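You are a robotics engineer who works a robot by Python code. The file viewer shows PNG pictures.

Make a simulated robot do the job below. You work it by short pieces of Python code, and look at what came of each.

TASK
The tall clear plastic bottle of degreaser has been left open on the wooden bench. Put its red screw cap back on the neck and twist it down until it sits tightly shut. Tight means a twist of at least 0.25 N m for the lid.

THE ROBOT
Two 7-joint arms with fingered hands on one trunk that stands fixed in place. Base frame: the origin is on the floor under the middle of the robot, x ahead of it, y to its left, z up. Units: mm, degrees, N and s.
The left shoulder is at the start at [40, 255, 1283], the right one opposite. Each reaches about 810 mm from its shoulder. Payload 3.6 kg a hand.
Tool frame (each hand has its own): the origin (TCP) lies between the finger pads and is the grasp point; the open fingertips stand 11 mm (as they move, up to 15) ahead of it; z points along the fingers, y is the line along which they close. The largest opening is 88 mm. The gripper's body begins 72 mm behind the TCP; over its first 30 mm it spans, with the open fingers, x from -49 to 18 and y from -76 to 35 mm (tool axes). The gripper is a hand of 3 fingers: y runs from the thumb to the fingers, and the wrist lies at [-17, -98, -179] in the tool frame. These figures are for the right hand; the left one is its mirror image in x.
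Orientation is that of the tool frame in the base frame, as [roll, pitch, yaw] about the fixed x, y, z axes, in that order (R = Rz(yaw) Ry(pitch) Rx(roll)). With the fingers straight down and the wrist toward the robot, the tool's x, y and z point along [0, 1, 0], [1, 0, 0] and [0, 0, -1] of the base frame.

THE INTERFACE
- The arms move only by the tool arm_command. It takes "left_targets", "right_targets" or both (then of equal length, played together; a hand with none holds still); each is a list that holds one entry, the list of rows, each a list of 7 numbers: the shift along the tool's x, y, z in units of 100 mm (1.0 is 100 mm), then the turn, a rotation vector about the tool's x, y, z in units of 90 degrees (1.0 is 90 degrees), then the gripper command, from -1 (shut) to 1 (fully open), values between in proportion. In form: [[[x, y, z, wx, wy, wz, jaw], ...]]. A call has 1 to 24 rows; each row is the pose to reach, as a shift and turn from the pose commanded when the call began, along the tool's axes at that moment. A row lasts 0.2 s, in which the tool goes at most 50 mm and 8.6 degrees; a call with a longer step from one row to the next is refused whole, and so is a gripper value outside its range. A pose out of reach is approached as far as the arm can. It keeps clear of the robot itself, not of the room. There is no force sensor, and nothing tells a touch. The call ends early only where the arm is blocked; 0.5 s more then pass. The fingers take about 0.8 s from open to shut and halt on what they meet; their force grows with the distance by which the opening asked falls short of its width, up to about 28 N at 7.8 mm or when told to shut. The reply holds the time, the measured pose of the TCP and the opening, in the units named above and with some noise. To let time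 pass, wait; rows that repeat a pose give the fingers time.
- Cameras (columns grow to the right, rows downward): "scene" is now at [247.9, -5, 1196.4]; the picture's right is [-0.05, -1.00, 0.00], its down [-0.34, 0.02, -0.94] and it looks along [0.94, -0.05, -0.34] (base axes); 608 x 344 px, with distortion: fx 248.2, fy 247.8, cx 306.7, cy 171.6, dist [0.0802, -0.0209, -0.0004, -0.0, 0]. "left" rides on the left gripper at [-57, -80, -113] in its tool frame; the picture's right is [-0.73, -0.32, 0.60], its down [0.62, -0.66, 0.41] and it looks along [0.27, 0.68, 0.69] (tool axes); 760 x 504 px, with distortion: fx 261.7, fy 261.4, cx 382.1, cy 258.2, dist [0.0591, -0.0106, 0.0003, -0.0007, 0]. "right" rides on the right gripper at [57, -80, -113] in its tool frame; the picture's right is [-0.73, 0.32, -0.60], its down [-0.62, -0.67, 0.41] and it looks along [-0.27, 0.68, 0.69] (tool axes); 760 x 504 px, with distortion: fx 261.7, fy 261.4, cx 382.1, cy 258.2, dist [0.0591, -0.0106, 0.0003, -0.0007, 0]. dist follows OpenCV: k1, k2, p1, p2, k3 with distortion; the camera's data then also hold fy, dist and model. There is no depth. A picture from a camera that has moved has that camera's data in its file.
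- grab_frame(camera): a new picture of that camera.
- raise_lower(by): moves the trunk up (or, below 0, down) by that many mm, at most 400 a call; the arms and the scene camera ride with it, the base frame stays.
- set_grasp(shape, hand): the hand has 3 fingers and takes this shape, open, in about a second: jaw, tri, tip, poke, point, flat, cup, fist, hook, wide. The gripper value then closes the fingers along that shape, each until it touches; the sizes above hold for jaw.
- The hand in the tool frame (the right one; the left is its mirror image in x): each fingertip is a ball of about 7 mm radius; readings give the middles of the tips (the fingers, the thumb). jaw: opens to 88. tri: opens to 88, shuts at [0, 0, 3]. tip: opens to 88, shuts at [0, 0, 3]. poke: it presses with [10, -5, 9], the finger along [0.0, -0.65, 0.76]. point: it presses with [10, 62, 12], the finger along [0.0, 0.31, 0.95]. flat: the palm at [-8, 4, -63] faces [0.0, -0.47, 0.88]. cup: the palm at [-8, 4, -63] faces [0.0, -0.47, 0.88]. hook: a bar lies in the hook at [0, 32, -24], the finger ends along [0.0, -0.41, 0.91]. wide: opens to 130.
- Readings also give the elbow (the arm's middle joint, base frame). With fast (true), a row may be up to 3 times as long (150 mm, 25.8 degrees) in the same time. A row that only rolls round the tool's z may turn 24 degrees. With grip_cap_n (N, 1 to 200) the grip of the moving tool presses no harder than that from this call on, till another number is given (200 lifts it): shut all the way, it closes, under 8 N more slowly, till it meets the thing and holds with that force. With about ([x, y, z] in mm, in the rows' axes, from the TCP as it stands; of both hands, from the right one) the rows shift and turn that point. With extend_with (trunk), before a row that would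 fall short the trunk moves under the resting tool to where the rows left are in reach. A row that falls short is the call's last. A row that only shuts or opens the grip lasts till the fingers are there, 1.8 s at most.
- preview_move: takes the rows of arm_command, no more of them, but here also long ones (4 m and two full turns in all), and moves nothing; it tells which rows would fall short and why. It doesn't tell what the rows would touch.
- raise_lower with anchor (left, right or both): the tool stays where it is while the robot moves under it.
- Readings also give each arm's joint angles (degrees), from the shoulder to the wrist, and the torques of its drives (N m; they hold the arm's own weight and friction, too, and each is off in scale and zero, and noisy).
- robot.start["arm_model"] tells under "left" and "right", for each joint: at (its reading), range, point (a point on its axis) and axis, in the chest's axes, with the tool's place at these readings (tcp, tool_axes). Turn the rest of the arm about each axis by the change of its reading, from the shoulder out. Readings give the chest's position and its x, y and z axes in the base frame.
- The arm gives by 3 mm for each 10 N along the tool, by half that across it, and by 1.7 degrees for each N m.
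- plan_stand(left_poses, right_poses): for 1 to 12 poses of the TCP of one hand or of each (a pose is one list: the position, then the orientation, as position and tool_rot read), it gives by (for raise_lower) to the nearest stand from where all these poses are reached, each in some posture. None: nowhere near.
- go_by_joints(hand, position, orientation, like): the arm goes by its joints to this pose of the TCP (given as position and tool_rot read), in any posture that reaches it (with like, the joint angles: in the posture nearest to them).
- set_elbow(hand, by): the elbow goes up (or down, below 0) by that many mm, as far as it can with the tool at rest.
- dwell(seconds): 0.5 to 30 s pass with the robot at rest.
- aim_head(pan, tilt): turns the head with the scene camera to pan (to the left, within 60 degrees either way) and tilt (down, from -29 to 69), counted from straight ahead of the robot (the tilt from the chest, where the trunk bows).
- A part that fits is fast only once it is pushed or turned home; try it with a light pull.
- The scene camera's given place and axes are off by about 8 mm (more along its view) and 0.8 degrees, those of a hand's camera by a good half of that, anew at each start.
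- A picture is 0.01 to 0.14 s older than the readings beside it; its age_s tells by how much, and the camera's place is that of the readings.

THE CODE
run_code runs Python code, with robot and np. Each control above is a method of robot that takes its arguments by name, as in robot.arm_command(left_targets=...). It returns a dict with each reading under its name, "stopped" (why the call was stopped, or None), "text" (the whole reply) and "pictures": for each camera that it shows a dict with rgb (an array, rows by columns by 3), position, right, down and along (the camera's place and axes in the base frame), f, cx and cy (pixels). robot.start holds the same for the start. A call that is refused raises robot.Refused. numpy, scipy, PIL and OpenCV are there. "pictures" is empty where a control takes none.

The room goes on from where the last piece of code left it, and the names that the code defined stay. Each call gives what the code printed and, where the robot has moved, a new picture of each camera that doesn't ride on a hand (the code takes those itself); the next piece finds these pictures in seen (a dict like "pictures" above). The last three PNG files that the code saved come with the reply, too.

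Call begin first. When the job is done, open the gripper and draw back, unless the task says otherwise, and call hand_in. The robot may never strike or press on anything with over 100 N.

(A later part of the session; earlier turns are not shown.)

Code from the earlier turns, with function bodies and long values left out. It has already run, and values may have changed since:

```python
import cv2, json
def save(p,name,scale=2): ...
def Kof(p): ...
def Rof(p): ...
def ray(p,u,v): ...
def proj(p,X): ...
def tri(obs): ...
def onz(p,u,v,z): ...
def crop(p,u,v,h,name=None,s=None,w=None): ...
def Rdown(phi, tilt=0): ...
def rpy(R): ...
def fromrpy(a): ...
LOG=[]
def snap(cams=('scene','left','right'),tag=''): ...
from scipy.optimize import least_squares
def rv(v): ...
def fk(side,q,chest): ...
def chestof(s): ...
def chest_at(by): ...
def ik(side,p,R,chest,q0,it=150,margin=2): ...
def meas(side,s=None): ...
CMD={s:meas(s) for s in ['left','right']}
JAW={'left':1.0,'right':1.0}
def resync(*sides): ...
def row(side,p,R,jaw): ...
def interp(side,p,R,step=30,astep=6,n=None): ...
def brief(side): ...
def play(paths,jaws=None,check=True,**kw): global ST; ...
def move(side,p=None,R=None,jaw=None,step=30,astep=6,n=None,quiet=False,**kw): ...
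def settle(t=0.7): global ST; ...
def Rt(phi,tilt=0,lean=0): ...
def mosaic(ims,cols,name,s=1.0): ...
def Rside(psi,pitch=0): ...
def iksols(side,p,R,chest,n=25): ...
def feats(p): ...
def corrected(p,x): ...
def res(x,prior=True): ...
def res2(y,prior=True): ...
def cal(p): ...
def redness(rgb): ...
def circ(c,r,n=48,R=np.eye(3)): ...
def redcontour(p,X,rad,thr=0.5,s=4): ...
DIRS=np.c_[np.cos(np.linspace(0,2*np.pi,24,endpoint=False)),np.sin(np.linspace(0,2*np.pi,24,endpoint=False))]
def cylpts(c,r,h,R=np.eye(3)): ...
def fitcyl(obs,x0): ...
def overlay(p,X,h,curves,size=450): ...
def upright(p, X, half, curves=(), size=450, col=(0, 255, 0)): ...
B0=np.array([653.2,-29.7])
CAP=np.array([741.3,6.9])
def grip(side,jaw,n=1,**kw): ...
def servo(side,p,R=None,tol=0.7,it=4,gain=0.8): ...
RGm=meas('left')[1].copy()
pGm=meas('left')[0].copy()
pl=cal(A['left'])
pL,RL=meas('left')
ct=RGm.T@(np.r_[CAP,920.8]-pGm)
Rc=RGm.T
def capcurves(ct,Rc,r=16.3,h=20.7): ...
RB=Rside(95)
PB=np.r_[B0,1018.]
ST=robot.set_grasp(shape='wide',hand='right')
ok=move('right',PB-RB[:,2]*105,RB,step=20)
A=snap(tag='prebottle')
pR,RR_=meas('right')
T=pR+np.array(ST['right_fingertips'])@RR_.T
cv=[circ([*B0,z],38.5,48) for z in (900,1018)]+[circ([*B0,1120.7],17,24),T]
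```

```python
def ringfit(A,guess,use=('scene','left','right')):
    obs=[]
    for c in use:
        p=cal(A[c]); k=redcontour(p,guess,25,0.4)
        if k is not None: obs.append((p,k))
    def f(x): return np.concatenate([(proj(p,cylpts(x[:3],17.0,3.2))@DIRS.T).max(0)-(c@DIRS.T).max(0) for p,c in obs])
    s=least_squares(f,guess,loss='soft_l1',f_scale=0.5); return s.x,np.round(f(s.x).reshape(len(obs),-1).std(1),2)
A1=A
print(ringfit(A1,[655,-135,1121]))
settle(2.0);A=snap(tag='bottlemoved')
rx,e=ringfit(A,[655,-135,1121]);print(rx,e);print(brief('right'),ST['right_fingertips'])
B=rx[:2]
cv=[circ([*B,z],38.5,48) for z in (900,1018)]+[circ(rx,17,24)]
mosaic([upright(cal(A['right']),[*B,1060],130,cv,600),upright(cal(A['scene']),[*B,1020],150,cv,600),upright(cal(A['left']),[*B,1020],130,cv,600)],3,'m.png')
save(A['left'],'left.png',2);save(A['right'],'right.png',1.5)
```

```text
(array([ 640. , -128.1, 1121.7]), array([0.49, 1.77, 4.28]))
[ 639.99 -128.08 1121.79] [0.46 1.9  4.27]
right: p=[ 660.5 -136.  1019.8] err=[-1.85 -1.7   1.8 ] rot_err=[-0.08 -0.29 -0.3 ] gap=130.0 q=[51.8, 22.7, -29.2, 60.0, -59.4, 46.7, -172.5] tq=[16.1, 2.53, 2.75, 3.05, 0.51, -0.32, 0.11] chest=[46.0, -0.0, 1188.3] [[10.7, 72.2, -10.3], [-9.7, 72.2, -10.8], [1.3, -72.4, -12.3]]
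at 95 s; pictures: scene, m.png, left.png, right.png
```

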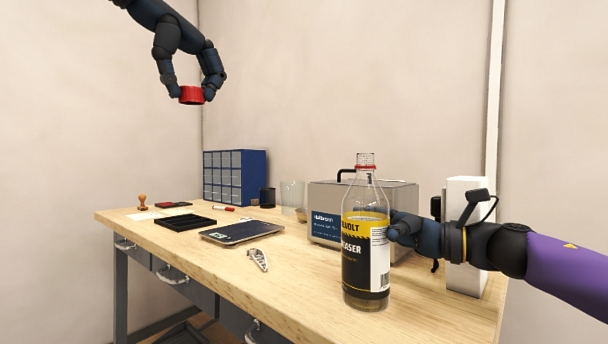

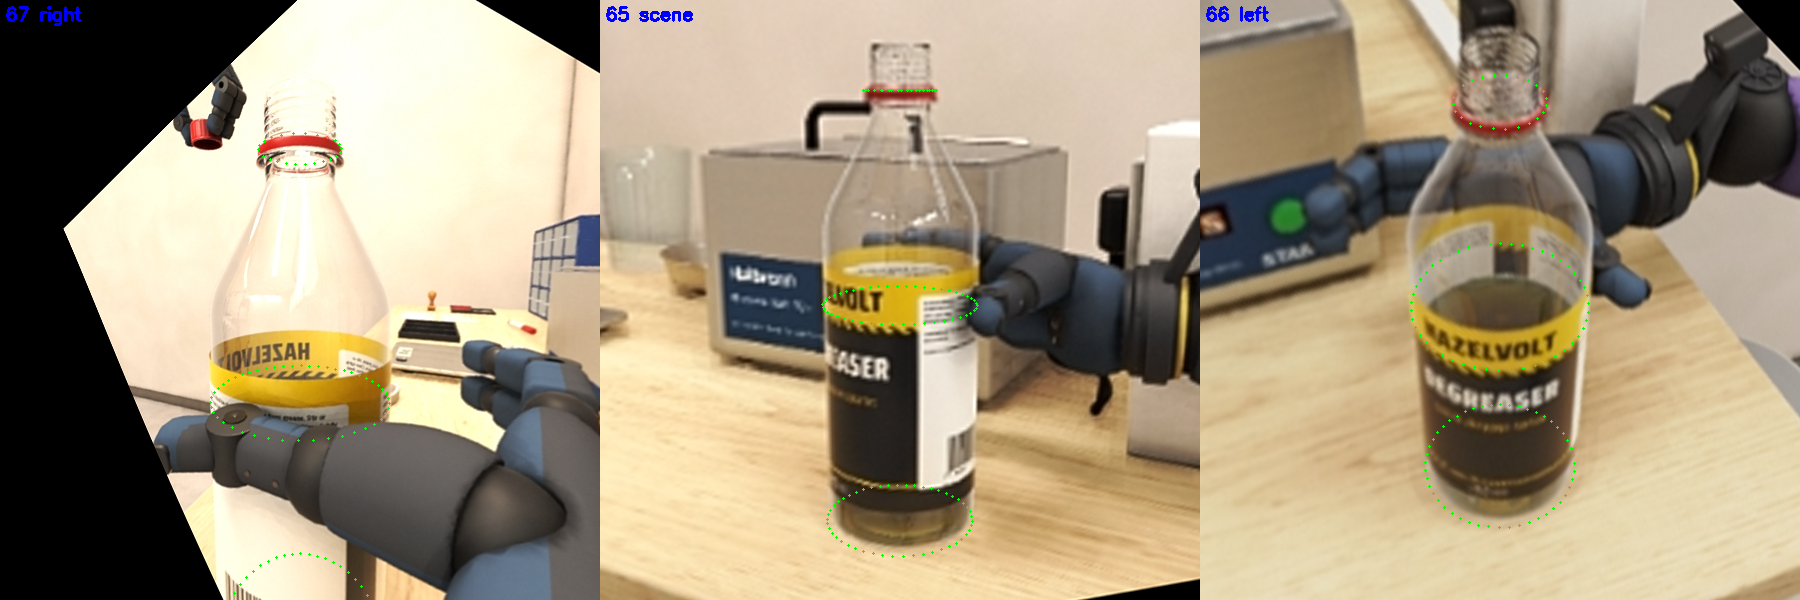

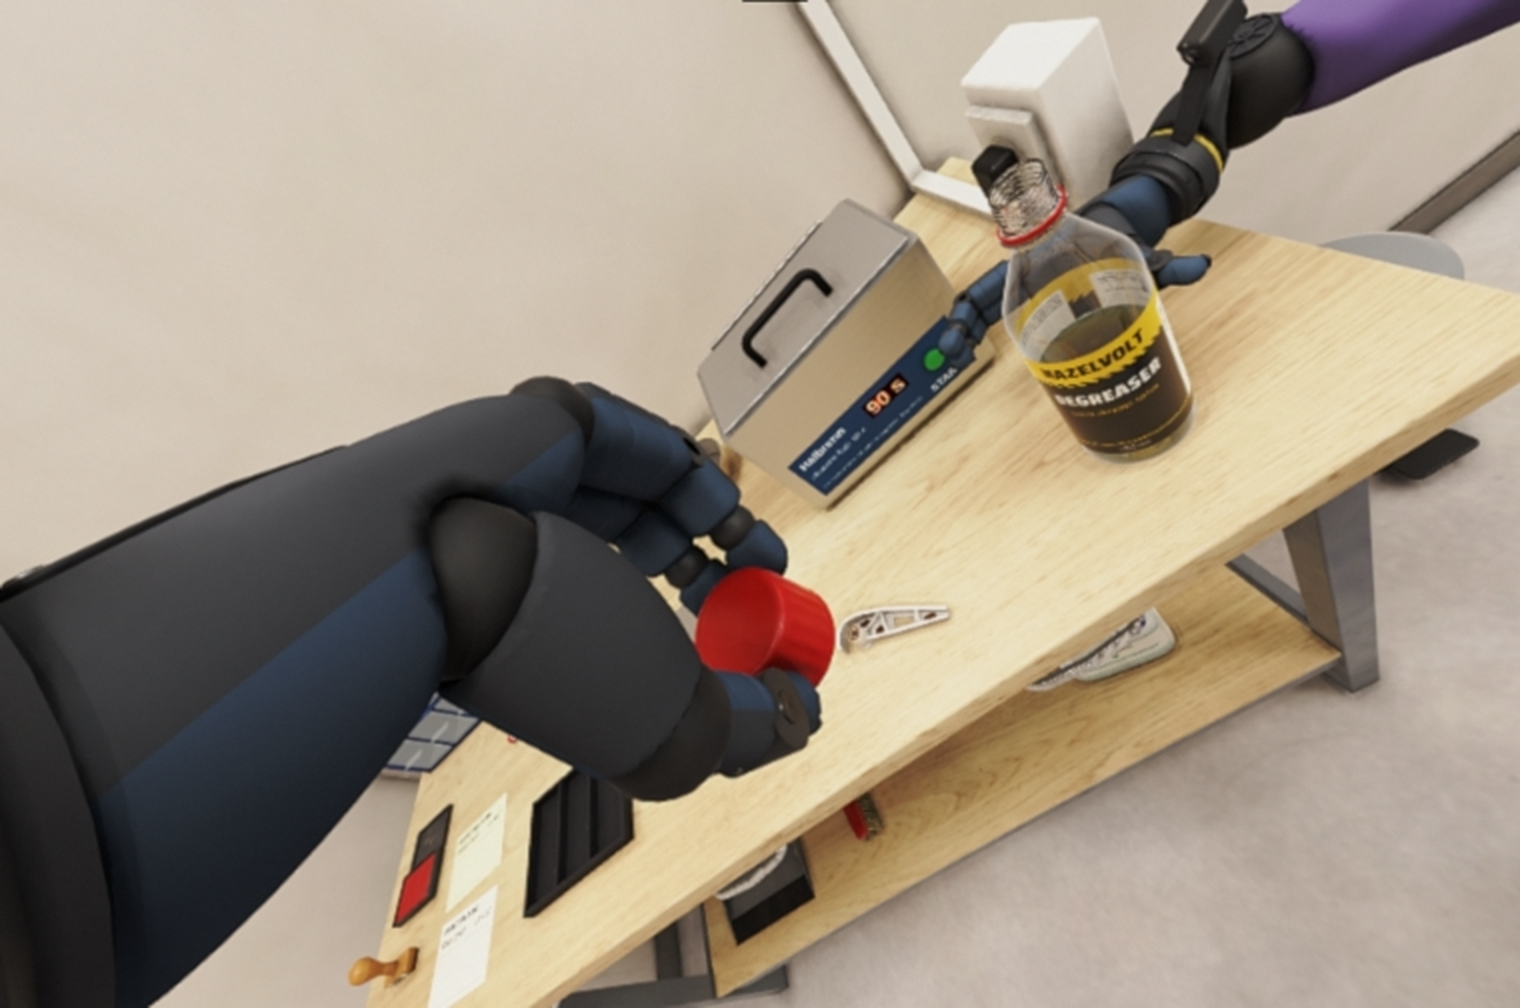

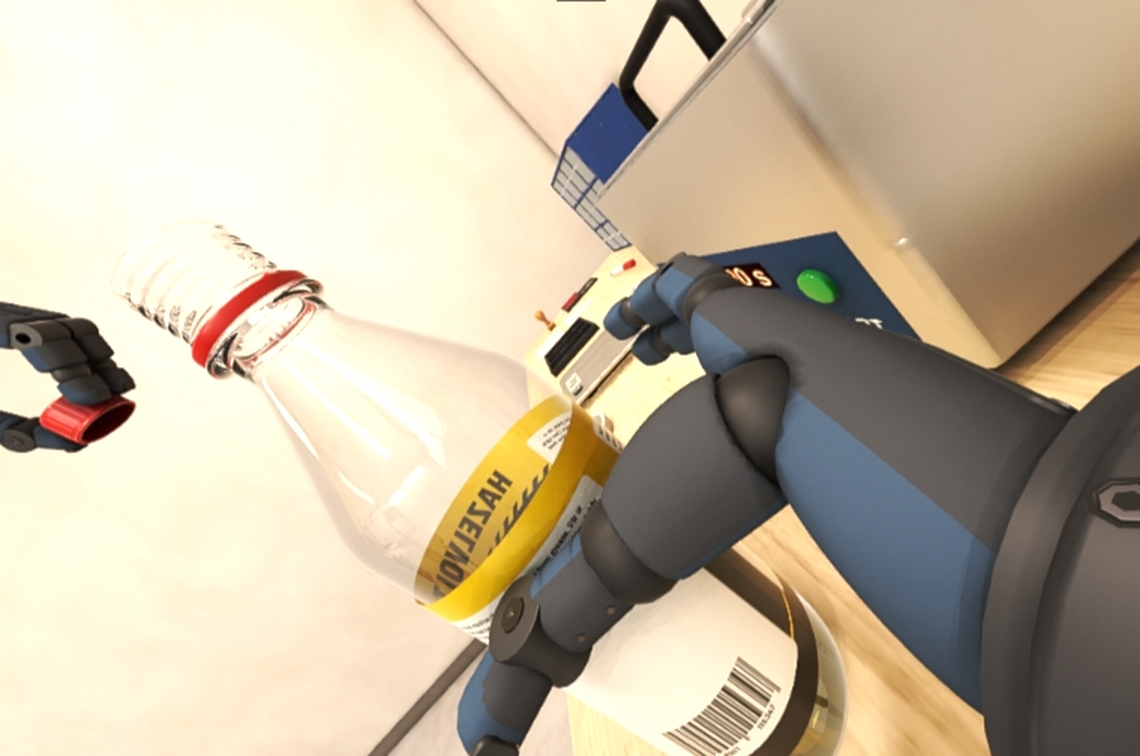

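```python
def azedges(p,c):
    d=np.array([ray(p,u,v)[1] for u,v in c[::2]]); a0=np.arctan2(d[:,1].mean(),d[:,0].mean())
    az=(np.arctan2(d[:,1],d[:,0])-a0+np.pi)%(2*np.pi)-np.pi
    return a0+az.min(),a0+az.max(),d
def ringfit2(A,guess,use=('scene','left','right'),thr=0.4):
    Ls=[]
    for c in use:
        p=cal(A[c]); k=redcontour(p,guess,22,thr)
        if k is None: continue
        a,b,d=azedges(p,k); Ls.append((c,p['position'],a,b,d))
    M=np.array([[-np.sin((a+b)/2),np.cos((a+b)/2)] for _,o,a,b,_ in Ls]); v=np.array([m@l[1][:2] for m,l in zip(M,Ls)])
    xy=np.linalg.lstsq(M,v,rcond=None)[0]; info={}
    for (c,o,a,b,d),m in zip(Ls,M):
        D=np.linalg.norm(xy-o[:2]); mid=np.abs(d[:,:2]@m)<0.15*(b-a)
        z=o[2]+(D-17)*d[mid,2]/np.linalg.norm(d[mid,:2],axis=1)
        info[c]=dict(res=round(float(m@(xy-o[:2])),2),r=round(D*np.sin((b-a)/2),2),z=(round(z.min(),1),round(z.max(),1)))
    return xy,info
xy,info=ringfit2(A,[640,-128,1120]);print(xy,info)
print(ringfit2({'scene':LOG[3],'left':LOG[12],'right':LOG[32]},[*B0,1120]))
B1=xy.copy();print(np.linalg.norm(B1-B0))
# bench edge from calibrated views
pl=cal(A['left'])
E=[onz(pl,u/2-.5,v/2-.5,900) for u,v in [(1500,372),(1200,551),(900,732)]];print(E)
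for P in [(590,-95),(600,-90),(610,-85)]:
    e=E[2]-E[0];e/=np.linalg.norm(e);print(P,'edge dist',np.cross(np.array(P)-E[0][:2],e[:2]))
    for tilt in [0,2]:
        out=[]
        for phi in range(-100,41,10):
            q,e_=ik('left',np.r_[P,1145.],Rt(phi,tilt,2*tilt),chestof(ST),ST['left_joint angles'],it=60)
            out.append(f"{phi}:{e_:.0f}/{q[3]:.0f}")
        print(' '.join(out))
for psi in [95,85,75,65]:
    print(psi,robot.preview_move(right_targets=[[row('right',np.r_[B1,1018],Rside(psi),1),row('right',np.r_[600,-90,1022],Rside(psi),1)]])['text'].split('\n')[0])
save(A['left'],'left.png',2)
```

```text
[ 639.78 -128.45] {'scene': {'res': 0.03, 'r': np.float64(16.12), 'z': (np.float64(1118.2), np.float64(1122.5))}, 'left': {'res': -0.04, 'r': np.float64(17.03), 'z': (np.float64(1118.4), np.float64(1124.4))}, 'right': {'res': -0.03, 'r': np.float64(16.89), 'z': (np.float64(1117.3), np.float64(1121.0))}}
(array([653.48, -29.49]), {'scene': {'res': -0.05, 'r': np.float64(16.06), 'z': (np.float64(1117.5), np.float64(1120.8))}, 'left': {'res': 0.04, 'r': np.float64(16.61), 'z': (np.float64(1118.3), np.float64(1121.7))}, 'right': {'res': 0.04, 'r': np.float64(16.21), 'z': (np.float64(1117.6), np.float64(1120.8))}})
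99.65721305175778
[array([ 477.41, -134.22,  900.  ]), array([595.59, -22.27, 900.  ]), array([782.51, 151.83, 900.  ])]
(590, -95) edge dist 48.39876006088254
-100:31/19 -90:24/19 -80:0/23 -70:0/39 -60:0/48 -50:0/53 -40:0/57 -30:0/59 -20:0/59 -10:0/57 0:0/54 10:0/49 20:0/42 30:8/39 40:23/39
-100:15/21 -90:0/20 -80:0/39 -70:0/48 -60:0/54 -50:0/59 -40:0/61 -30:0/61 -20:0/60 -10:0/58 0:0/53 10:0/46 20:4/40 30:19/40 40:30/39
(600, -90) edge dist 51.59069153956242
-100:32/19 -90:21/19 -80:2/11 -70:0/33 -60:0/43 -50:0/50 -40:0/54 -30:0/56 -20:0/56 -10:0/55 0:0/52 10:0/46 20:0/38 30:9/37 40:23/37
-100:19/20 -90:4/15 -80:0/33 -70:0/44 -60:0/51 -50:0/56 -40:0/58 -30:0/59 -20:0/58 -10:0/55 0:0/51 10:0/43 20:5/38 30:19/38 40:31/37
(610, -85) edge dist 54.7826230182423
-100:37/19 -90:23/19 -80:14/19 -70:0/25 -60:0/39 -50:0/46 -40:0/50 -30:0/53 -20:0/53 -10:0/52 0:0/49 10:0/43 20:0/34 30:11/35 40:24/35
-100:25/19 -90:12/19 -80:0/24 -70:0/39 -60:0/47 -50:0/52 -40:0/55 -30:0/56 -20:0/55 -10:0/53 0:0/48 10:0/40 20:6/36 30:20/36 40:32/36
95 every row is in reach
85 every row is in reach
75 every row is in reach
65 every row is in reach
at 95 s; pictures: scene, left.png
```

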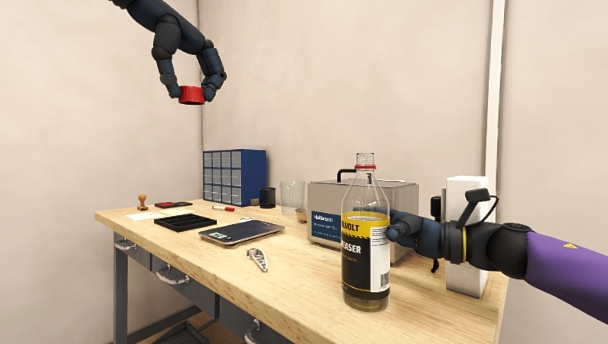

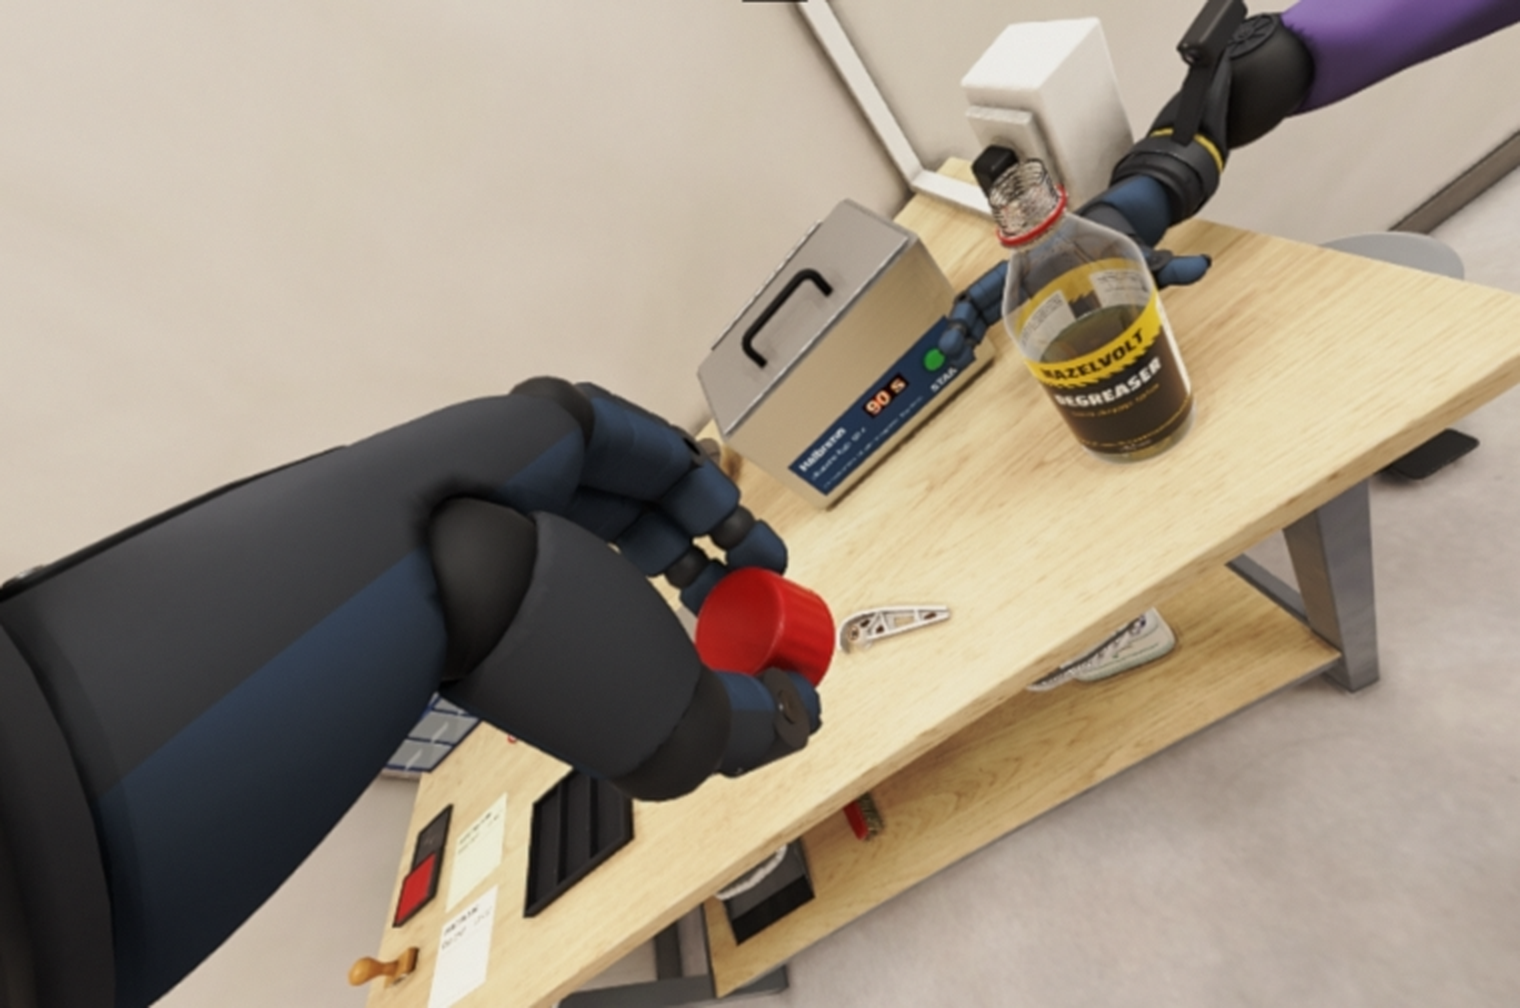

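```python
RB=Rside(86); PB=np.r_[B1,1018.]
ok=move('right',PB,RB,step=8,astep=3); settle(0.5)
servo('right',PB,RB)
A=snap(tag='aroundbottle'); xy,info=ringfit2(A,[*B1,1120]);print(xy,info)
grip('right',0.6)
```

```text
right: p=[ 639.  -132.2 1021.2] err=[-0.78 -3.75  3.2 ] rot_err=[-0.15 -0.14 -0.  ] gap=129.9 q=[43.9, 29.3, -33.0, 79.2, -66.6, 28.2, -159.6] tq=[13.91, 2.63, 3.57, 2.43, 0.31, -0.37, 0.08] chest=[45.6, -0.1, 1188.4]
servo 3 [0.22 0.25 0.2 ] right: p=[ 640.  -128.2 1018.2] err=[-0.66 -1.51  2.2 ] rot_err=[-0.24 -0.18  0.1 ] gap=129.9 q=[43.9, 28.6, -32.9, 78.3, -66.4, 28.5, -160.4] tq=[14.33, 2.65, 3.5, 2.92, 0.27, -0.46, 0.15] chest=[45.8, -0.0, 1188.3]
[ 640.13 -128.76] {'scene': {'res': -0.13, 'r': np.float64(16.14), 'z': (np.float64(1118.3), np.float64(1122.7))}, 'left': {'res': 0.14, 'r': np.float64(17.01), 'z': (np.float64(1118.2), np.float64(1124.0))}, 'right': {'res': 0.11, 'r': np.float64(16.88), 'z': (np.float64(1119.4), np.float64(1123.2))}}
right jaw 0.6 gap 102.4 [[9.9, 58.3, -0.7], [-9.9, 58.2, -2.0], [-0.2, -58.3, -1.5]] t 102.2
at 102 s; pictures: scene
```

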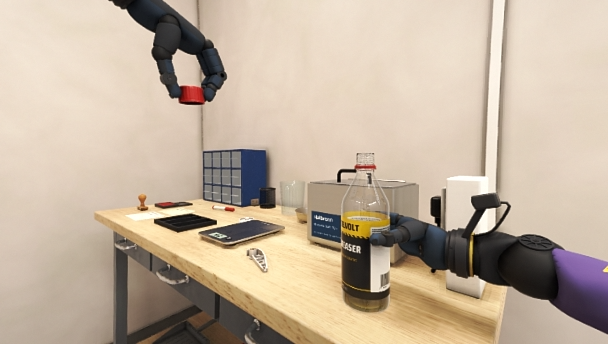

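```python
grip('right',0.32)
grip('right',-1,grip_cap_n=6); settle(0.7); print(brief('right'),ST['right_fingertips'])
grip('right',-1,n=4,grip_cap_n=24); settle(0.7); print(brief('right'),ST['right_fingertips'])
A=snap(tag='holdbottle'); xy,info=ringfit2(A,[*B1,1120]);print(xy,info);print(ST['left_finger_gap'])
B=xy
pR,RR_=meas('right');T=pR+np.array(ST['right_fingertips'])@RR_.T
cv=[circ([*B,z],38.5,48) for z in (905,1018)]+[circ([*B,1120],17,24),T]
mosaic([upright(cal(A['right']),[*B,1060],130,cv,600),upright(cal(A['scene']),[*B,1020],150,cv,600),upright(cal(A['left']),[*B,1020],130,cv,600)],3,'m.png')
```

```text
right jaw 0.32 gap 80.7 [[9.5, 50.8, 3.9], [-9.8, 50.8, 3.2], [-0.1, -53.1, 0.8]] t 103.7
right jaw -1 gap 68.3 [[9.8, 43.4, 3.7], [-9.7, 43.3, 3.6], [0.4, -41.2, 2.5]] t 104.9
right: p=[ 640.1 -128.6 1018.5] err=[-0.56 -1.91  2.5 ] rot_err=[ 0.15 -0.16  0.1 ] gap=68.3 q=[43.7, 28.3, -32.5, 78.1, -66.0, 28.7, -160.8] tq=[14.25, 3.07, 3.66, 2.53, 0.23, -0.59, 0.14] chest=[45.6, -0.0, 1188.3] [[9.7, 41.7, 3.5], [-10.4, 42.5, 3.6], [0.4, -41.2, 2.5]]
right jaw -1 gap 66.0 [[10.2, 41.0, 4.2], [-10.6, 40.8, 4.1], [0.2, -38.1, 3.2]] t 106.5
right: p=[ 640.  -128.6 1018.5] err=[-0.66 -1.91  2.5 ] rot_err=[ 0.23 -0.07  0.2 ] gap=65.7 q=[43.8, 28.3, -32.5, 78.1, -66.0, 28.7, -160.6] tq=[14.17, 3.63, 3.58, 2.52, 0.18, -0.72, 0.13] chest=[45.5, 0.1, 1188.3] [[10.2, 41.0, 4.2], [-10.6, 40.8, 4.1], [0.2, -38.1, 3.2]]
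[ 642.21 -128.18] {'scene': {'res': 0.44, 'r': np.float64(16.04), 'z': (np.float64(1118.8), np.float64(1122.8))}, 'left': {'res': -0.45, 'r': np.float64(16.22), 'z': (np.float64(1119.1), np.float64(1124.9))}, 'right': {'res': -0.37, 'r': np.float64(16.46), 'z': (np.float64(1117.3), np.float64(1121.0))}}
25.9
at 107 s; pictures: scene, m.png
```

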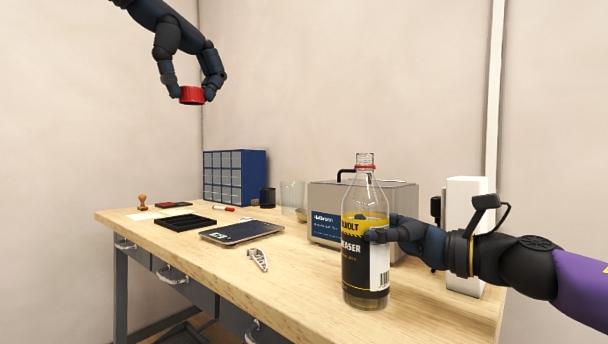

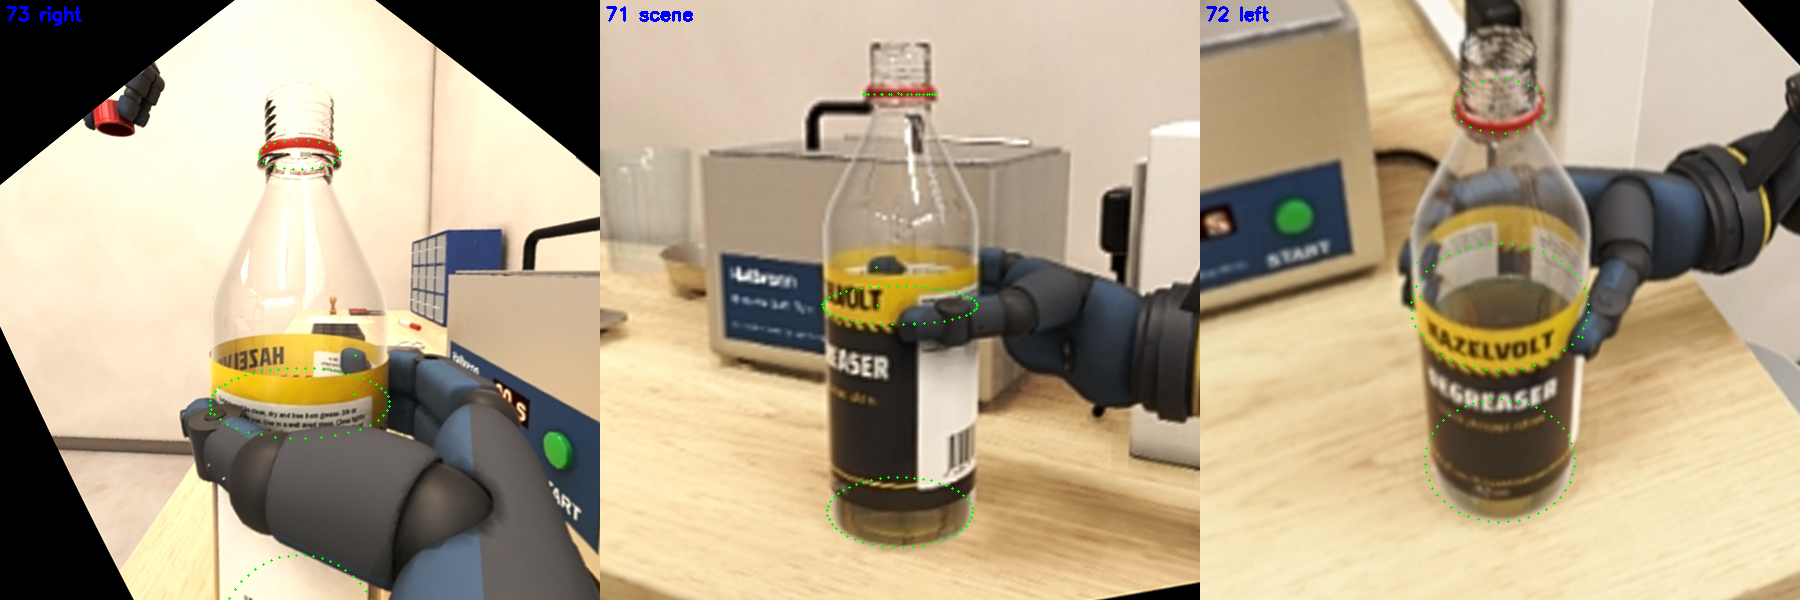

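```python
grip('right',-1,n=2,grip_cap_n=18)
pHold,RHold=meas('right'); print(brief('right'))
c0=CMD['right'][0].copy()
move('right',c0+[0,0,9],step=3); settle(0.5); print(brief('right'))
A=snap(tag='liftbottle'); xy,info=ringfit2(A,[*B,1126]);print(xy,info)
```

```text
right jaw -1 gap 65.0 [[10.2, 41.0, 4.2], [-10.6, 40.8, 4.1], [0.2, -39.2, 2.5]] t 108.1
right: p=[ 640.  -128.6 1018.5] err=[-0.66 -1.91  2.5 ] rot_err=[ 0.23 -0.07  0.2 ] gap=65.0 q=[43.8, 28.3, -32.5, 78.1, -66.0, 28.7, -160.7] tq=[14.23, 3.08, 3.76, 2.26, 0.18, -0.67, 0.1] chest=[45.5, 0.1, 1188.3]
right: p=[ 641.4 -128.  1025.6] err=[ 0.74 -1.31  0.6 ] rot_err=[ 0.23 -0.07  0.2 ] gap=65.6 q=[44.5, 29.2, -33.4, 79.3, -66.8, 28.0, -158.5] tq=[17.25, 2.27, 5.43, 3.98, 0.82, -0.75, 0.21] chest=[46.3, -0.0, 1188.3]
right: p=[ 641.2 -129.4 1026. ] err=[ 0.54 -2.71  1.  ] rot_err=[ 0.25 -0.16  0.1 ] gap=65.6 q=[44.5, 29.3, -33.3, 79.5, -66.8, 27.9, -158.4] tq=[16.54, 2.96, 5.3, 4.25, 0.73, -0.81, 0.24] chest=[46.3, -0.1, 1188.3]
[ 639.27 -128.61] {'scene': {'res': 0.22, 'r': np.float64(15.88), 'z': (np.float64(1125.4), np.float64(1129.7))}, 'left': {'res': -0.23, 'r': np.float64(16.58), 'z': (np.float64(1126.3), np.float64(1131.8))}, 'right': {'res': -0.19, 'r': np.float64(16.48), 'z': (np.float64(1124.9), np.float64(1128.9))}}
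at 110 s; pictures: scene
```

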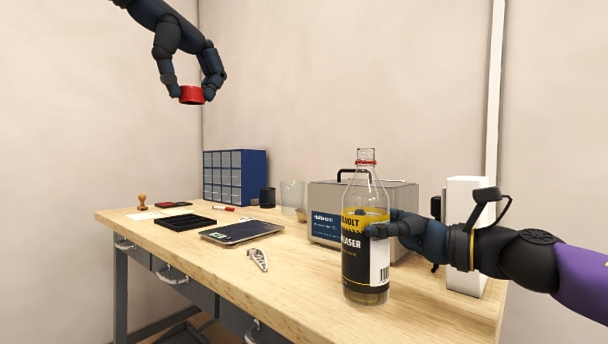

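```python
move('right',CMD['right'][0]+[-34,32,0],step=5); settle(0.7); print(brief('right'))
z=meas('right')[0][2]
move('right',CMD['right'][0]+[0,0,-(z-1018.5)-1.5],step=2); settle(0.7); print(brief('right'))
A=snap(tag='setbottle'); xy,info=ringfit2(A,[607,-96,1120]);print(xy,info)
B=xy
pR,RR_=meas('right');T=pR+np.array(ST['right_fingertips'])@RR_.T
cv=[circ([*B,z],38.5,48) for z in (905,1018)]+[circ([*B,1120],17,24),T]
mosaic([upright(cal(A['right']),[*B,1060],130,cv,600),upright(cal(A['scene']),[*B,1020],150,cv,600),upright(cal(A['left']),[*B,1020],130,cv,600)],3,'m.png')
```

```text
right: p=[ 607.2  -96.2 1026.2] err=[ 0.54 -1.51  1.2 ] rot_err=[ 0.25 -0.16  0.1 ] gap=65.6 q=[42.4, 32.5, -39.5, 90.0, -75.2, 18.8, -147.0] tq=[15.95, 2.75, 5.99, 4.0, 0.46, -1.12, 0.25] chest=[46.2, -0.0, 1188.3]
right: p=[ 607.3  -96.3 1026.4] err=[ 0.64 -1.61  1.4 ] rot_err=[ 0.25 -0.16  0.1 ] gap=65.6 q=[42.4, 32.4, -39.5, 90.0, -75.1, 18.9, -147.1] tq=[15.85, 1.94, 5.71, 4.13, 0.5, -1.13, 0.27] chest=[46.2, -0.0, 1188.3]
right: p=[ 606.7  -97.2 1019.5] err=[ 0.04 -2.51  3.9 ] rot_err=[ 0.14 -0.3   0.2 ] gap=65.6 q=[41.0, 31.4, -38.0, 89.0, -73.9, 19.9, -150.0] tq=[14.64, 2.32, 5.49, 3.92, 0.49, -0.84, 0.24] chest=[46.1, -0.0, 1188.3]
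right: p=[ 607.6  -94.  1018.6] err=[0.94 0.69 3.  ] rot_err=[ 0.14 -0.3   0.2 ] gap=65.6 q=[41.0, 31.1, -37.9, 88.7, -73.8, 20.0, -150.5] tq=[13.87, 2.63, 4.31, 2.85, 0.27, -0.72, 0.22] chest=[45.8, 0.1, 1188.3]
[607.64 -95.74] {'scene': {'res': 0.69, 'r': np.float64(15.74), 'z': (np.float64(1118.3), np.float64(1122.2))}, 'left': {'res': -0.72, 'r': np.float64(16.82), 'z': (np.float64(1119.3), np.float64(1125.1))}, 'right': {'res': -0.66, 'r': np.float64(16.46), 'z': (np.float64(1117.4), np.float64(1121.1))}}
at 115 s; pictures: scene, m.png
```

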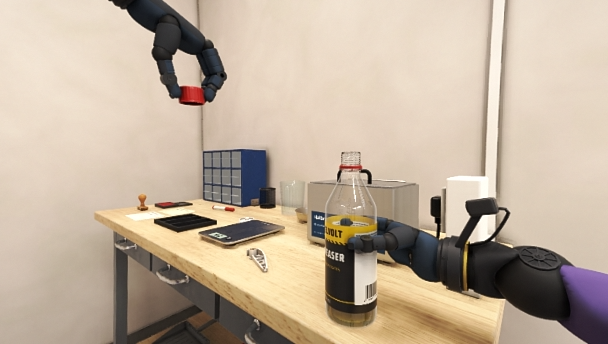

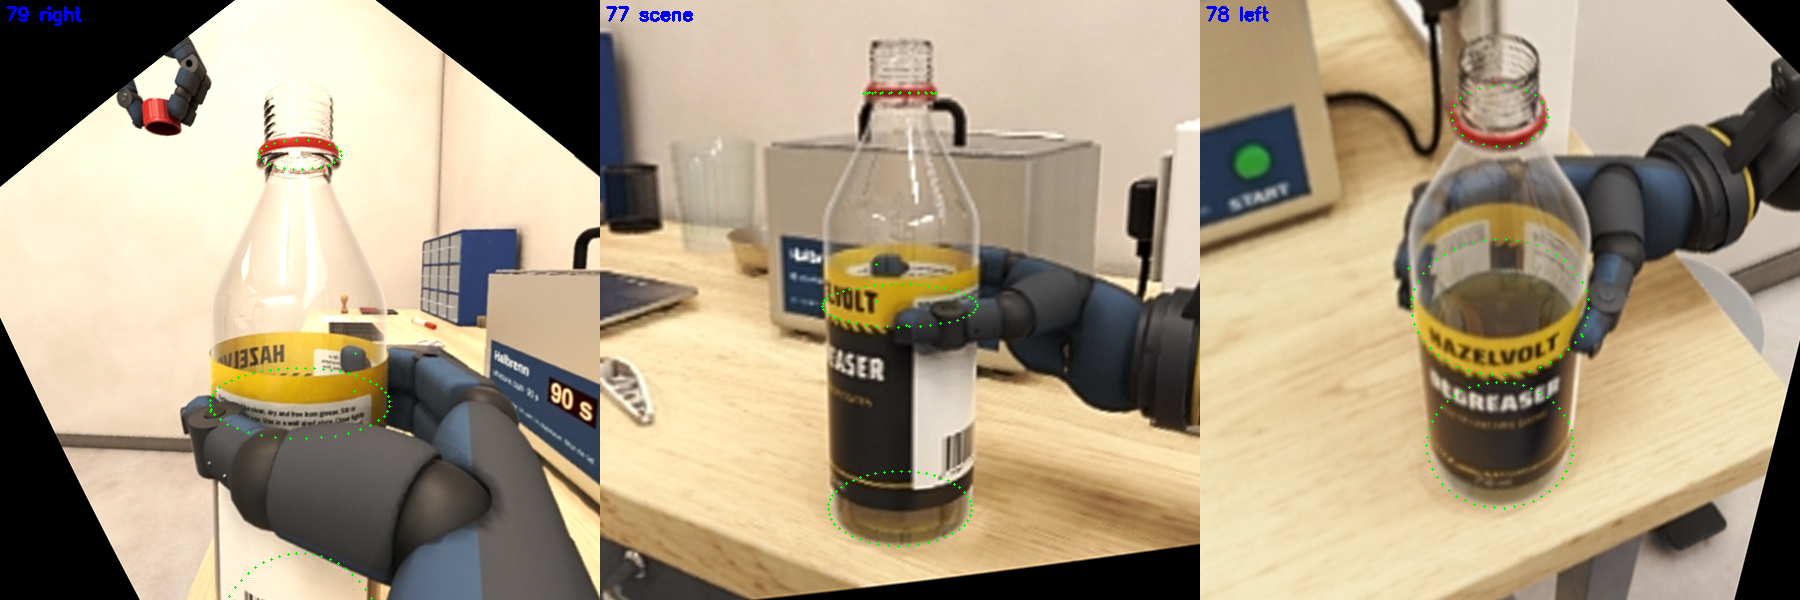

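```python
B=np.array([607.6,-95.7])
CAPV=[]
for phi in [-55,-20,10]:
    R=Rt(phi,1.5,4)
    if phi==-55:
        ok=move('left',[610,20,1215],Rt(-45,3,4),step=25)
    ok=ok and move('left',[*B,1185],R,step=15)
    if not ok: break
    settle(0.8);A=snap(tag='capview');CAPV.append(A);print(ST['left_elbow'],ST['left_fingertips'],ringfit2(A,[*B,1120],use=('scene','right'))[0])
ims=[]
for A in CAPV:
    pL,RL=meas('left',A['left']['state']); c=pL+RL@ct;R=RL@Rc; cv=[circ(c,16.3,36,R),circ(c-20.7*R[:,2],16.3,36,R)]
    ims+=[upright(cal(A[k]),[*B,1155],50,cv,500) for k in ['scene','right','left']]
mosaic(ims,3,'m.png')
```

```text
left: p=[ 609.4   18.3 1215. ] err=[-0.6 -1.7  0. ] rot_err=[-0.06  0.07 -0.21] gap=25.4 q=[96.7, 4.3, -43.9, 64.8, 59.1, -91.4, 2.7] tq=[21.98, 1.09, 3.5, 3.08, -0.01, 0.46, 0.06] chest=[45.7, -0.1, 1188.3]
left: p=[ 608.5  -97.8 1184.8] err=[ 0.9 -2.1 -0.2] rot_err=[ 0.  0. -0.] gap=25.4 q=[106.8, -9.7, -64.0, 40.7, 77.9, -74.8, -6.0] tq=[21.96, 2.74, 2.72, 1.91, -0.05, 0.39, 0.02] chest=[45.9, -1.3, 1187.9]
[355.3, 177.6, 1255.5] [[-9.6, 19.6, 3.9], [11.0, 19.9, 4.0], [-0.5, -21.2, 3.2]] [606.35 -97.11]
left: p=[ 606.9  -96.7 1186.6] err=[-0.7 -1.   1.6] rot_err=[-0.07 -0.18  0.08] gap=25.4 q=[116.8, -10.2, -86.7, 47.6, 77.9, -75.2, 39.3] tq=[21.87, 3.98, 3.61, -1.92, -0.26, 0.39, -0.05] chest=[45.1, -1.5, 1186.0]
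[343.9, 170.1, 1296.1] [[-9.6, 19.6, 3.9], [11.0, 19.9, 4.0], [-0.5, -21.2, 3.2]] [606.95 -97.09]
left: p=[ 606.9  -96.9 1185.7] err=[-0.7 -1.2  0.7] rot_err=[ 0.02 -0.09 -1.51] gap=25.4 q=[118.8, -23.5, -90.5, 28.7, 72.9, -87.0, 58.2] tq=[19.75, 5.44, 1.86, -2.49, -0.35, 0.36, -0.06] chest=[45.0, -1.7, 1186.0]
[314.5, 104.2, 1289.8] [[-9.6, 19.6, 3.9], [11.0, 19.9, 4.0], [-0.5, -21.2, 3.2]] [606.8  -97.31]
at 125 s; pictures: scene, m.png
```

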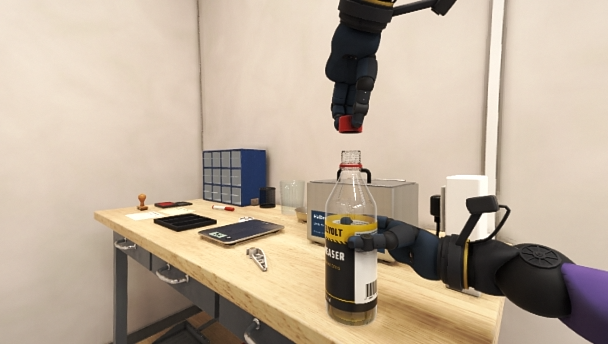

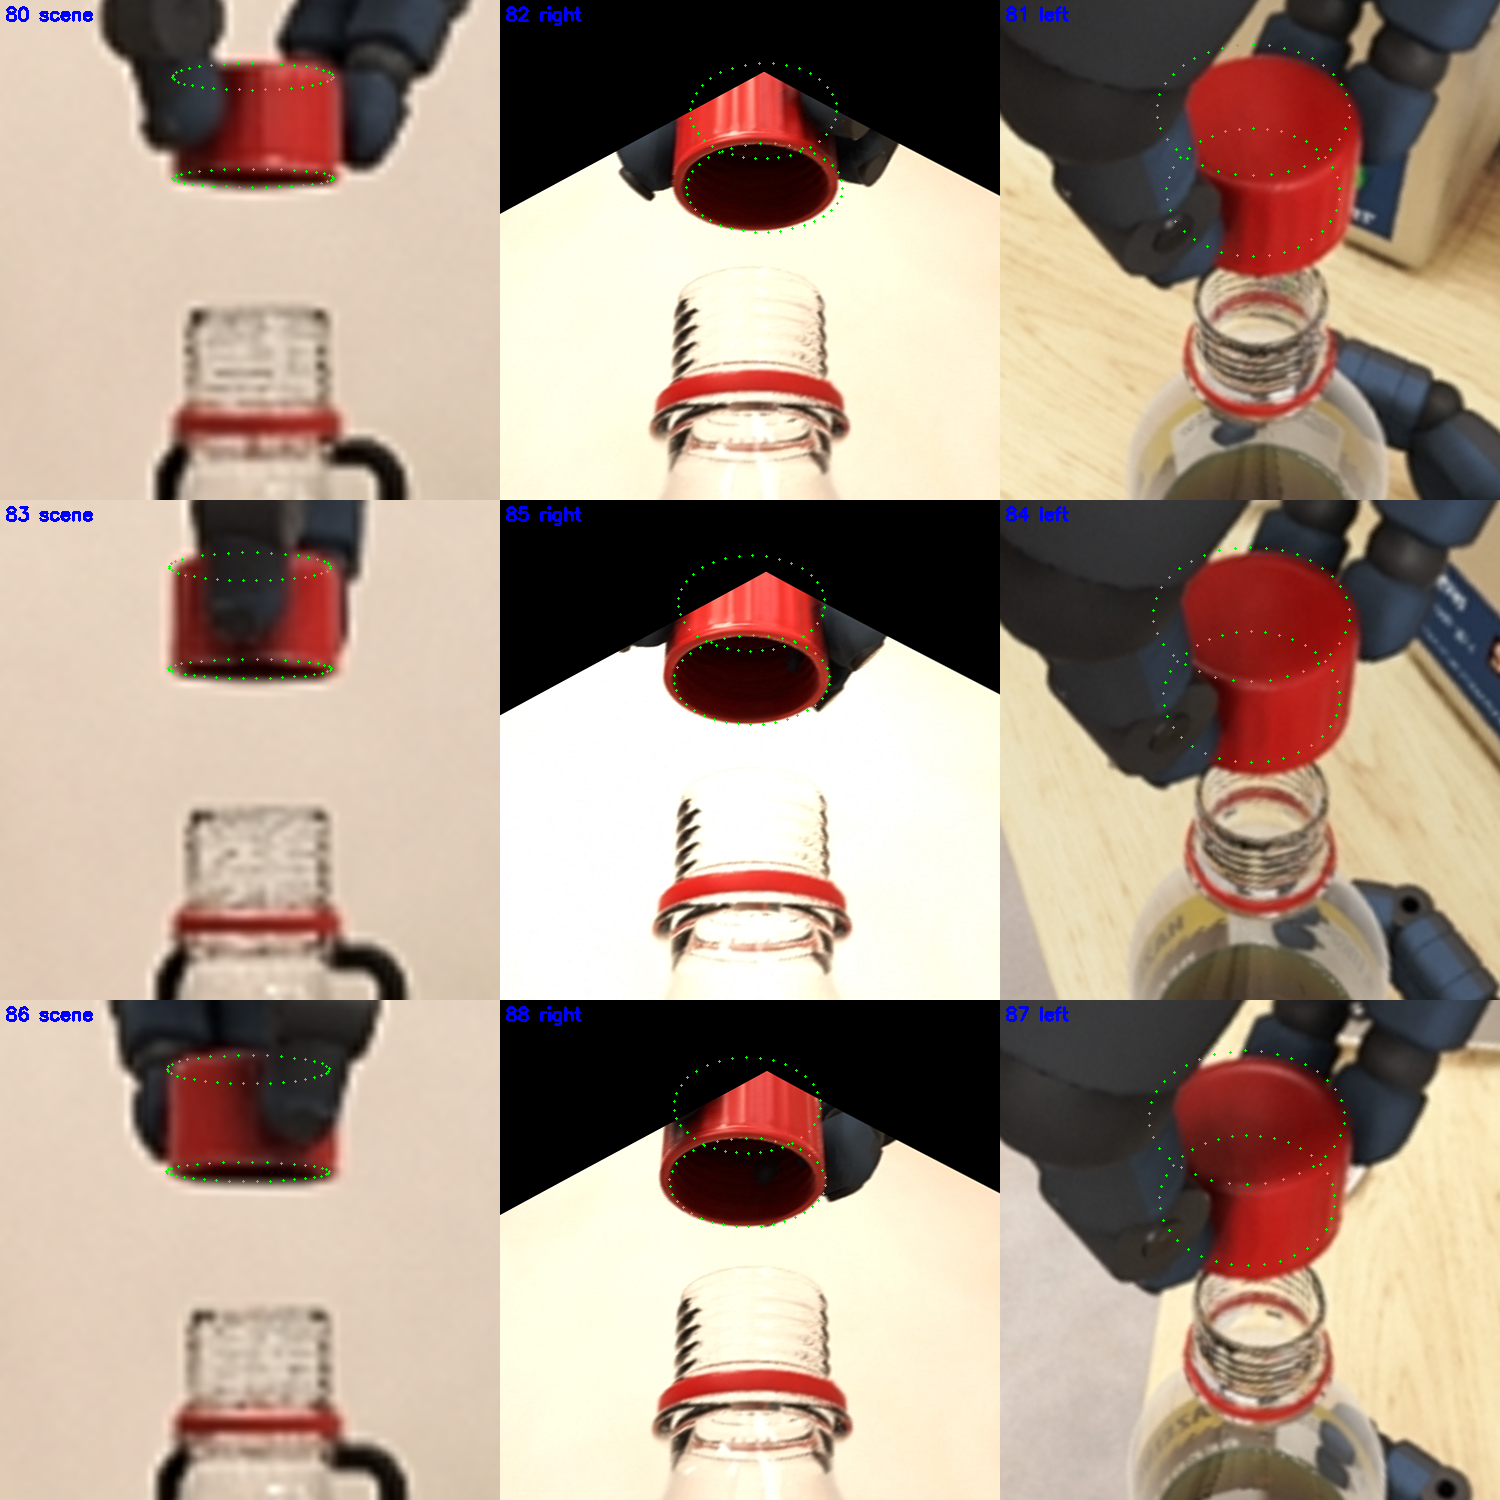

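```python
D90=np.c_[np.cos(np.linspace(0,2*np.pi,120,endpoint=False)),np.sin(np.linspace(0,2*np.pi,120,endpoint=False))]
def capedge(p,c,R=np.eye(3),r=16.5,h=21,band=5.0):
    # sub-pixel outline points of the cap against bright background; c = top centre
    uv=proj(p,cylpts(c,r,h,R)); hull=cv2.convexHull(uv.astype(np.float32))[:,0].astype(float)
    d=(np.array(c)-p['position'])@p['along']; px=band*p['f']/d
    seg=np.roll(hull,-1,0)-hull; Ls=np.linalg.norm(seg,axis=1); cum=np.r_[0,np.cumsum(Ls)]; cen=hull.mean(0)
    img=p['rgb'].astype(np.float32); H,W=img.shape[:2]; out=[]
    for s in np.linspace(0,cum[-1],80,endpoint=False):
        i=np.searchsorted(cum,s,side='right')-1; q=hull[i]+seg[i]*(s-cum[i])/Ls[i]; n=np.array([seg[i][1],-seg[i][0]])/Ls[i]; n*=np.sign(n@(q-cen))
        t=np.linspace(-px,px,41); P=q+t[:,None]*n
        if P.min()<1 or P[:,0].max()>W-2 or P[:,1].max()>H-2: continue
        col=cv2.remap(img,P[:,0:1].astype(np.float32),P[:,1:2].astype(np.float32),cv2.INTER_LINEAR)[:,0]
        if redness(col[0])<0.4 or col[-3:,1].min()<130: continue
        g=col[:,1]; mid=(g[:4].mean()+g[-3:].mean())/2; k=np.argmax(g>mid)
        if k<2 or (redness(col[:max(1,k-8)])<0.25).any(): continue
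        out.append(q+n*(t[k-1]+(t[k]-t[k-1])*(mid-g[k-1])/(g[k]-g[k-1])))
    return np.array(out).reshape(-1,2)
def sdist(p,pts,c,R,r,h):
    hs=(proj(p,cylpts(c,r,h,R))@D90.T).max(0); return (pts@D90.T-hs).max(1)*((np.array(c)-p['position'])@p['along'])/p['f']
def capfit(A,c0,use=('scene','right','left'),fix=None):
    ps=[cal(A[k]) for k in use]; x=np.r_[c0,0,0,16.5,21.]
    for it in range(2):
        R=rv(np.radians([x[3],x[4],0])); E=[capedge(p,x[:3],R,x[5],x[6],5.0 if it==0 else 3.5) for p in ps]
        def f(x):
            R=rv(np.radians([x[3],x[4],0])); return np.concatenate([sdist(p,e,x[:3],R,x[5],x[6]) for p,e in zip(ps,E) if len(e)]+[[(x[5]-16.5)*1,(x[6]-21)*1,x[3]*.05,x[4]*.05]])
        x=least_squares(f,x,loss='soft_l1',f_scale=0.3).x
    R=rv(np.radians([x[3],x[4],0]))
    return x,R,[(len(e),round(float(np.abs(sdist(p,e,x[:3],R,x[5],x[6])).mean()),2)) for p,e in zip(ps,E) if len(e)]
for A in CAPV:
    pL,RL=meas('left',A['left']['state'])
    for use in [('scene','right'),('scene','right','left')]:
        x,R,info=capfit(A,pL+RL@ct,use); bot=x[:3]-R[:,2]*x[6]
        print(x,info,'bottom',bot,'in tool',RL.T@(bot-pL),'axis in tool',np.degrees(RL.T@R[:,2])[:2])
    print('ring',ringfit2(A,[*B,1120],use=('scene','right')))
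print(np.degrees(Rc[:,2]))
```

```text
[ 607.88  -97.12 1190.31    0.93   -1.56   16.61   21.12] [(37, 0.17), (22, 0.11)] bottom [ 608.45  -96.77 1169.2 ] in tool [-0.82 -1.   15.46] axis in tool [2.09 1.36]
[ 607.19  -97.58 1190.21    0.07   -1.4    17.12   21.07] [(37, 0.18), (22, 0.12), (15, 0.28)] bottom [ 607.71  -97.56 1169.15] in tool [-1.88 -0.79 15.45] axis in tool [2.71 0.75]
ring (array([606.35, -97.11]), {'scene': {'res': 0.0, 'r': np.float64(15.86), 'z': (np.float64(1118.2), np.float64(1122.2))}, 'right': {'res': -0.0, 'r': np.float64(16.3), 'z': (np.float64(1118.0), np.float64(1121.8))}})
[ 605.39  -97.47 1191.38    0.49   -1.51   17.25   21.07] [(56, 0.26), (26, 0.22)] bottom [ 605.95  -97.29 1170.31] in tool [-1.45 -1.15 15.9 ] axis in tool [3.02 0.45]
[ 605.95  -97.35 1191.51    0.8    -0.66   17.15   20.94] [(57, 0.33), (26, 0.35), (23, 0.42)] bottom [ 606.19  -97.06 1170.57] in tool [-1.14 -1.   15.66] axis in tool [3.02 1.35]
ring (array([606.95, -97.09]), {'scene': {'res': 0.0, 'r': np.float64(15.7), 'z': (np.float64(1119.0), np.float64(1121.5))}, 'right': {'res': -0.0, 'r': np.float64(16.32), 'z': (np.float64(1118.2), np.float64(1121.9))}})
[ 605.69  -95.88 1191.16    1.26    0.42   16.82   21.  ] [(32, 0.21), (27, 0.07)] bottom [ 605.54  -95.41 1170.17] in tool [ 0.77 -1.43 15.49] axis in tool [2.69 1.83]
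[ 605.64  -96.48 1190.37    1.09   -1.14   17.22   20.4 ] [(33, 0.37), (27, 0.21), (20, 0.44)] bottom [ 606.04  -96.09 1169.98] in tool [ 0.02 -1.04 15.64] axis in tool [3.08 0.31]
ring (array([606.8 , -97.31]), {'scene': {'res': -0.0, 'r': np.float64(15.7), 'z': (np.float64(1119.0), np.float64(1121.5))}, 'right': {'res': -0.0, 'r': np.float64(16.32), 'z': (np.float64(1118.2), np.float64(1122.0))}})
[  3.9    1.3  -57.15]
at 125 s; pictures: none, as the robot has not moved
```

```python
CB=np.array([-0.5,-1.0,15.6])   # cap bottom centre in the left tool frame
N=np.array([606.8,-97.1])
def capgo(phi,zbot,xy=None,tilt=1.1,lean=2.8):
    R=Rt(phi,tilt,lean); return np.r_[N if xy is None else xy,zbot]-R@CB,R
def look(tag='',fit=True,half=40,name='m.png'):
    A=snap(tag=tag); pL,RL=meas('left'); cv=[]
    if fit:
        x,R,info=capfit(A,pL+RL@(CB-[0,0,21]),('scene','right')); bot=x[:3]-R[:,2]*x[6]
        print('cap',x,info,'bottom',bot,'pred',pL+RL@CB)
    mosaic([upright(cal(A[k]),[*N,1138],half,cv,600) for k in ['scene','right','left']],3,name)
    return A
p,R=capgo(2,1147)
move('left',p,R,step=8);settle(0.5);servo('left',p,R,tol=0.5)
A=look('above');print(ringfit2(A,[*N,1120],use=('scene','right')))
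```

```text
left: p=[ 605.9  -97.  1163.3] err=[-1.61  0.34  0.68] rot_err=[-0.29 -0.3  -1.57] gap=25.4 q=[115.9, -15.0, -89.5, 44.5, 72.2, -82.7, 59.8] tq=[20.66, 4.99, 2.72, -2.0, -0.32, 0.22, 0.04] chest=[45.2, -1.3, 1186.0]
servo 3 [-0.21  1.34  0.98] left: p=[ 607.3  -96.  1163.6] err=[-1.76 -0.14  1.15] rot_err=[-0.08  0.01 -1.73] gap=25.4 q=[115.9, -16.7, -89.7, 41.4, 72.0, -83.6, 59.3] tq=[21.24, 5.17, 2.79, -1.83, -0.34, 0.19, 0.01] chest=[45.0, -1.6, 1186.0]
cap [ 606.84  -94.98 1168.11   -0.03   -0.91   16.95   20.82] [(36, 0.19), (19, 0.09)] bottom [ 607.17  -94.99 1147.29] pred [ 606.59  -95.65 1147.98]
(array([609.03, -94.37]), {'scene': {'res': -0.0, 'r': np.float64(17.96), 'z': (np.float64(1146.5), np.float64(1160.0))}, 'right': {'res': 0.0, 'r': np.float64(16.75), 'z': (np.float64(1119.5), np.float64(1123.3))}})
at 130 s; pictures: scene, m.png
```

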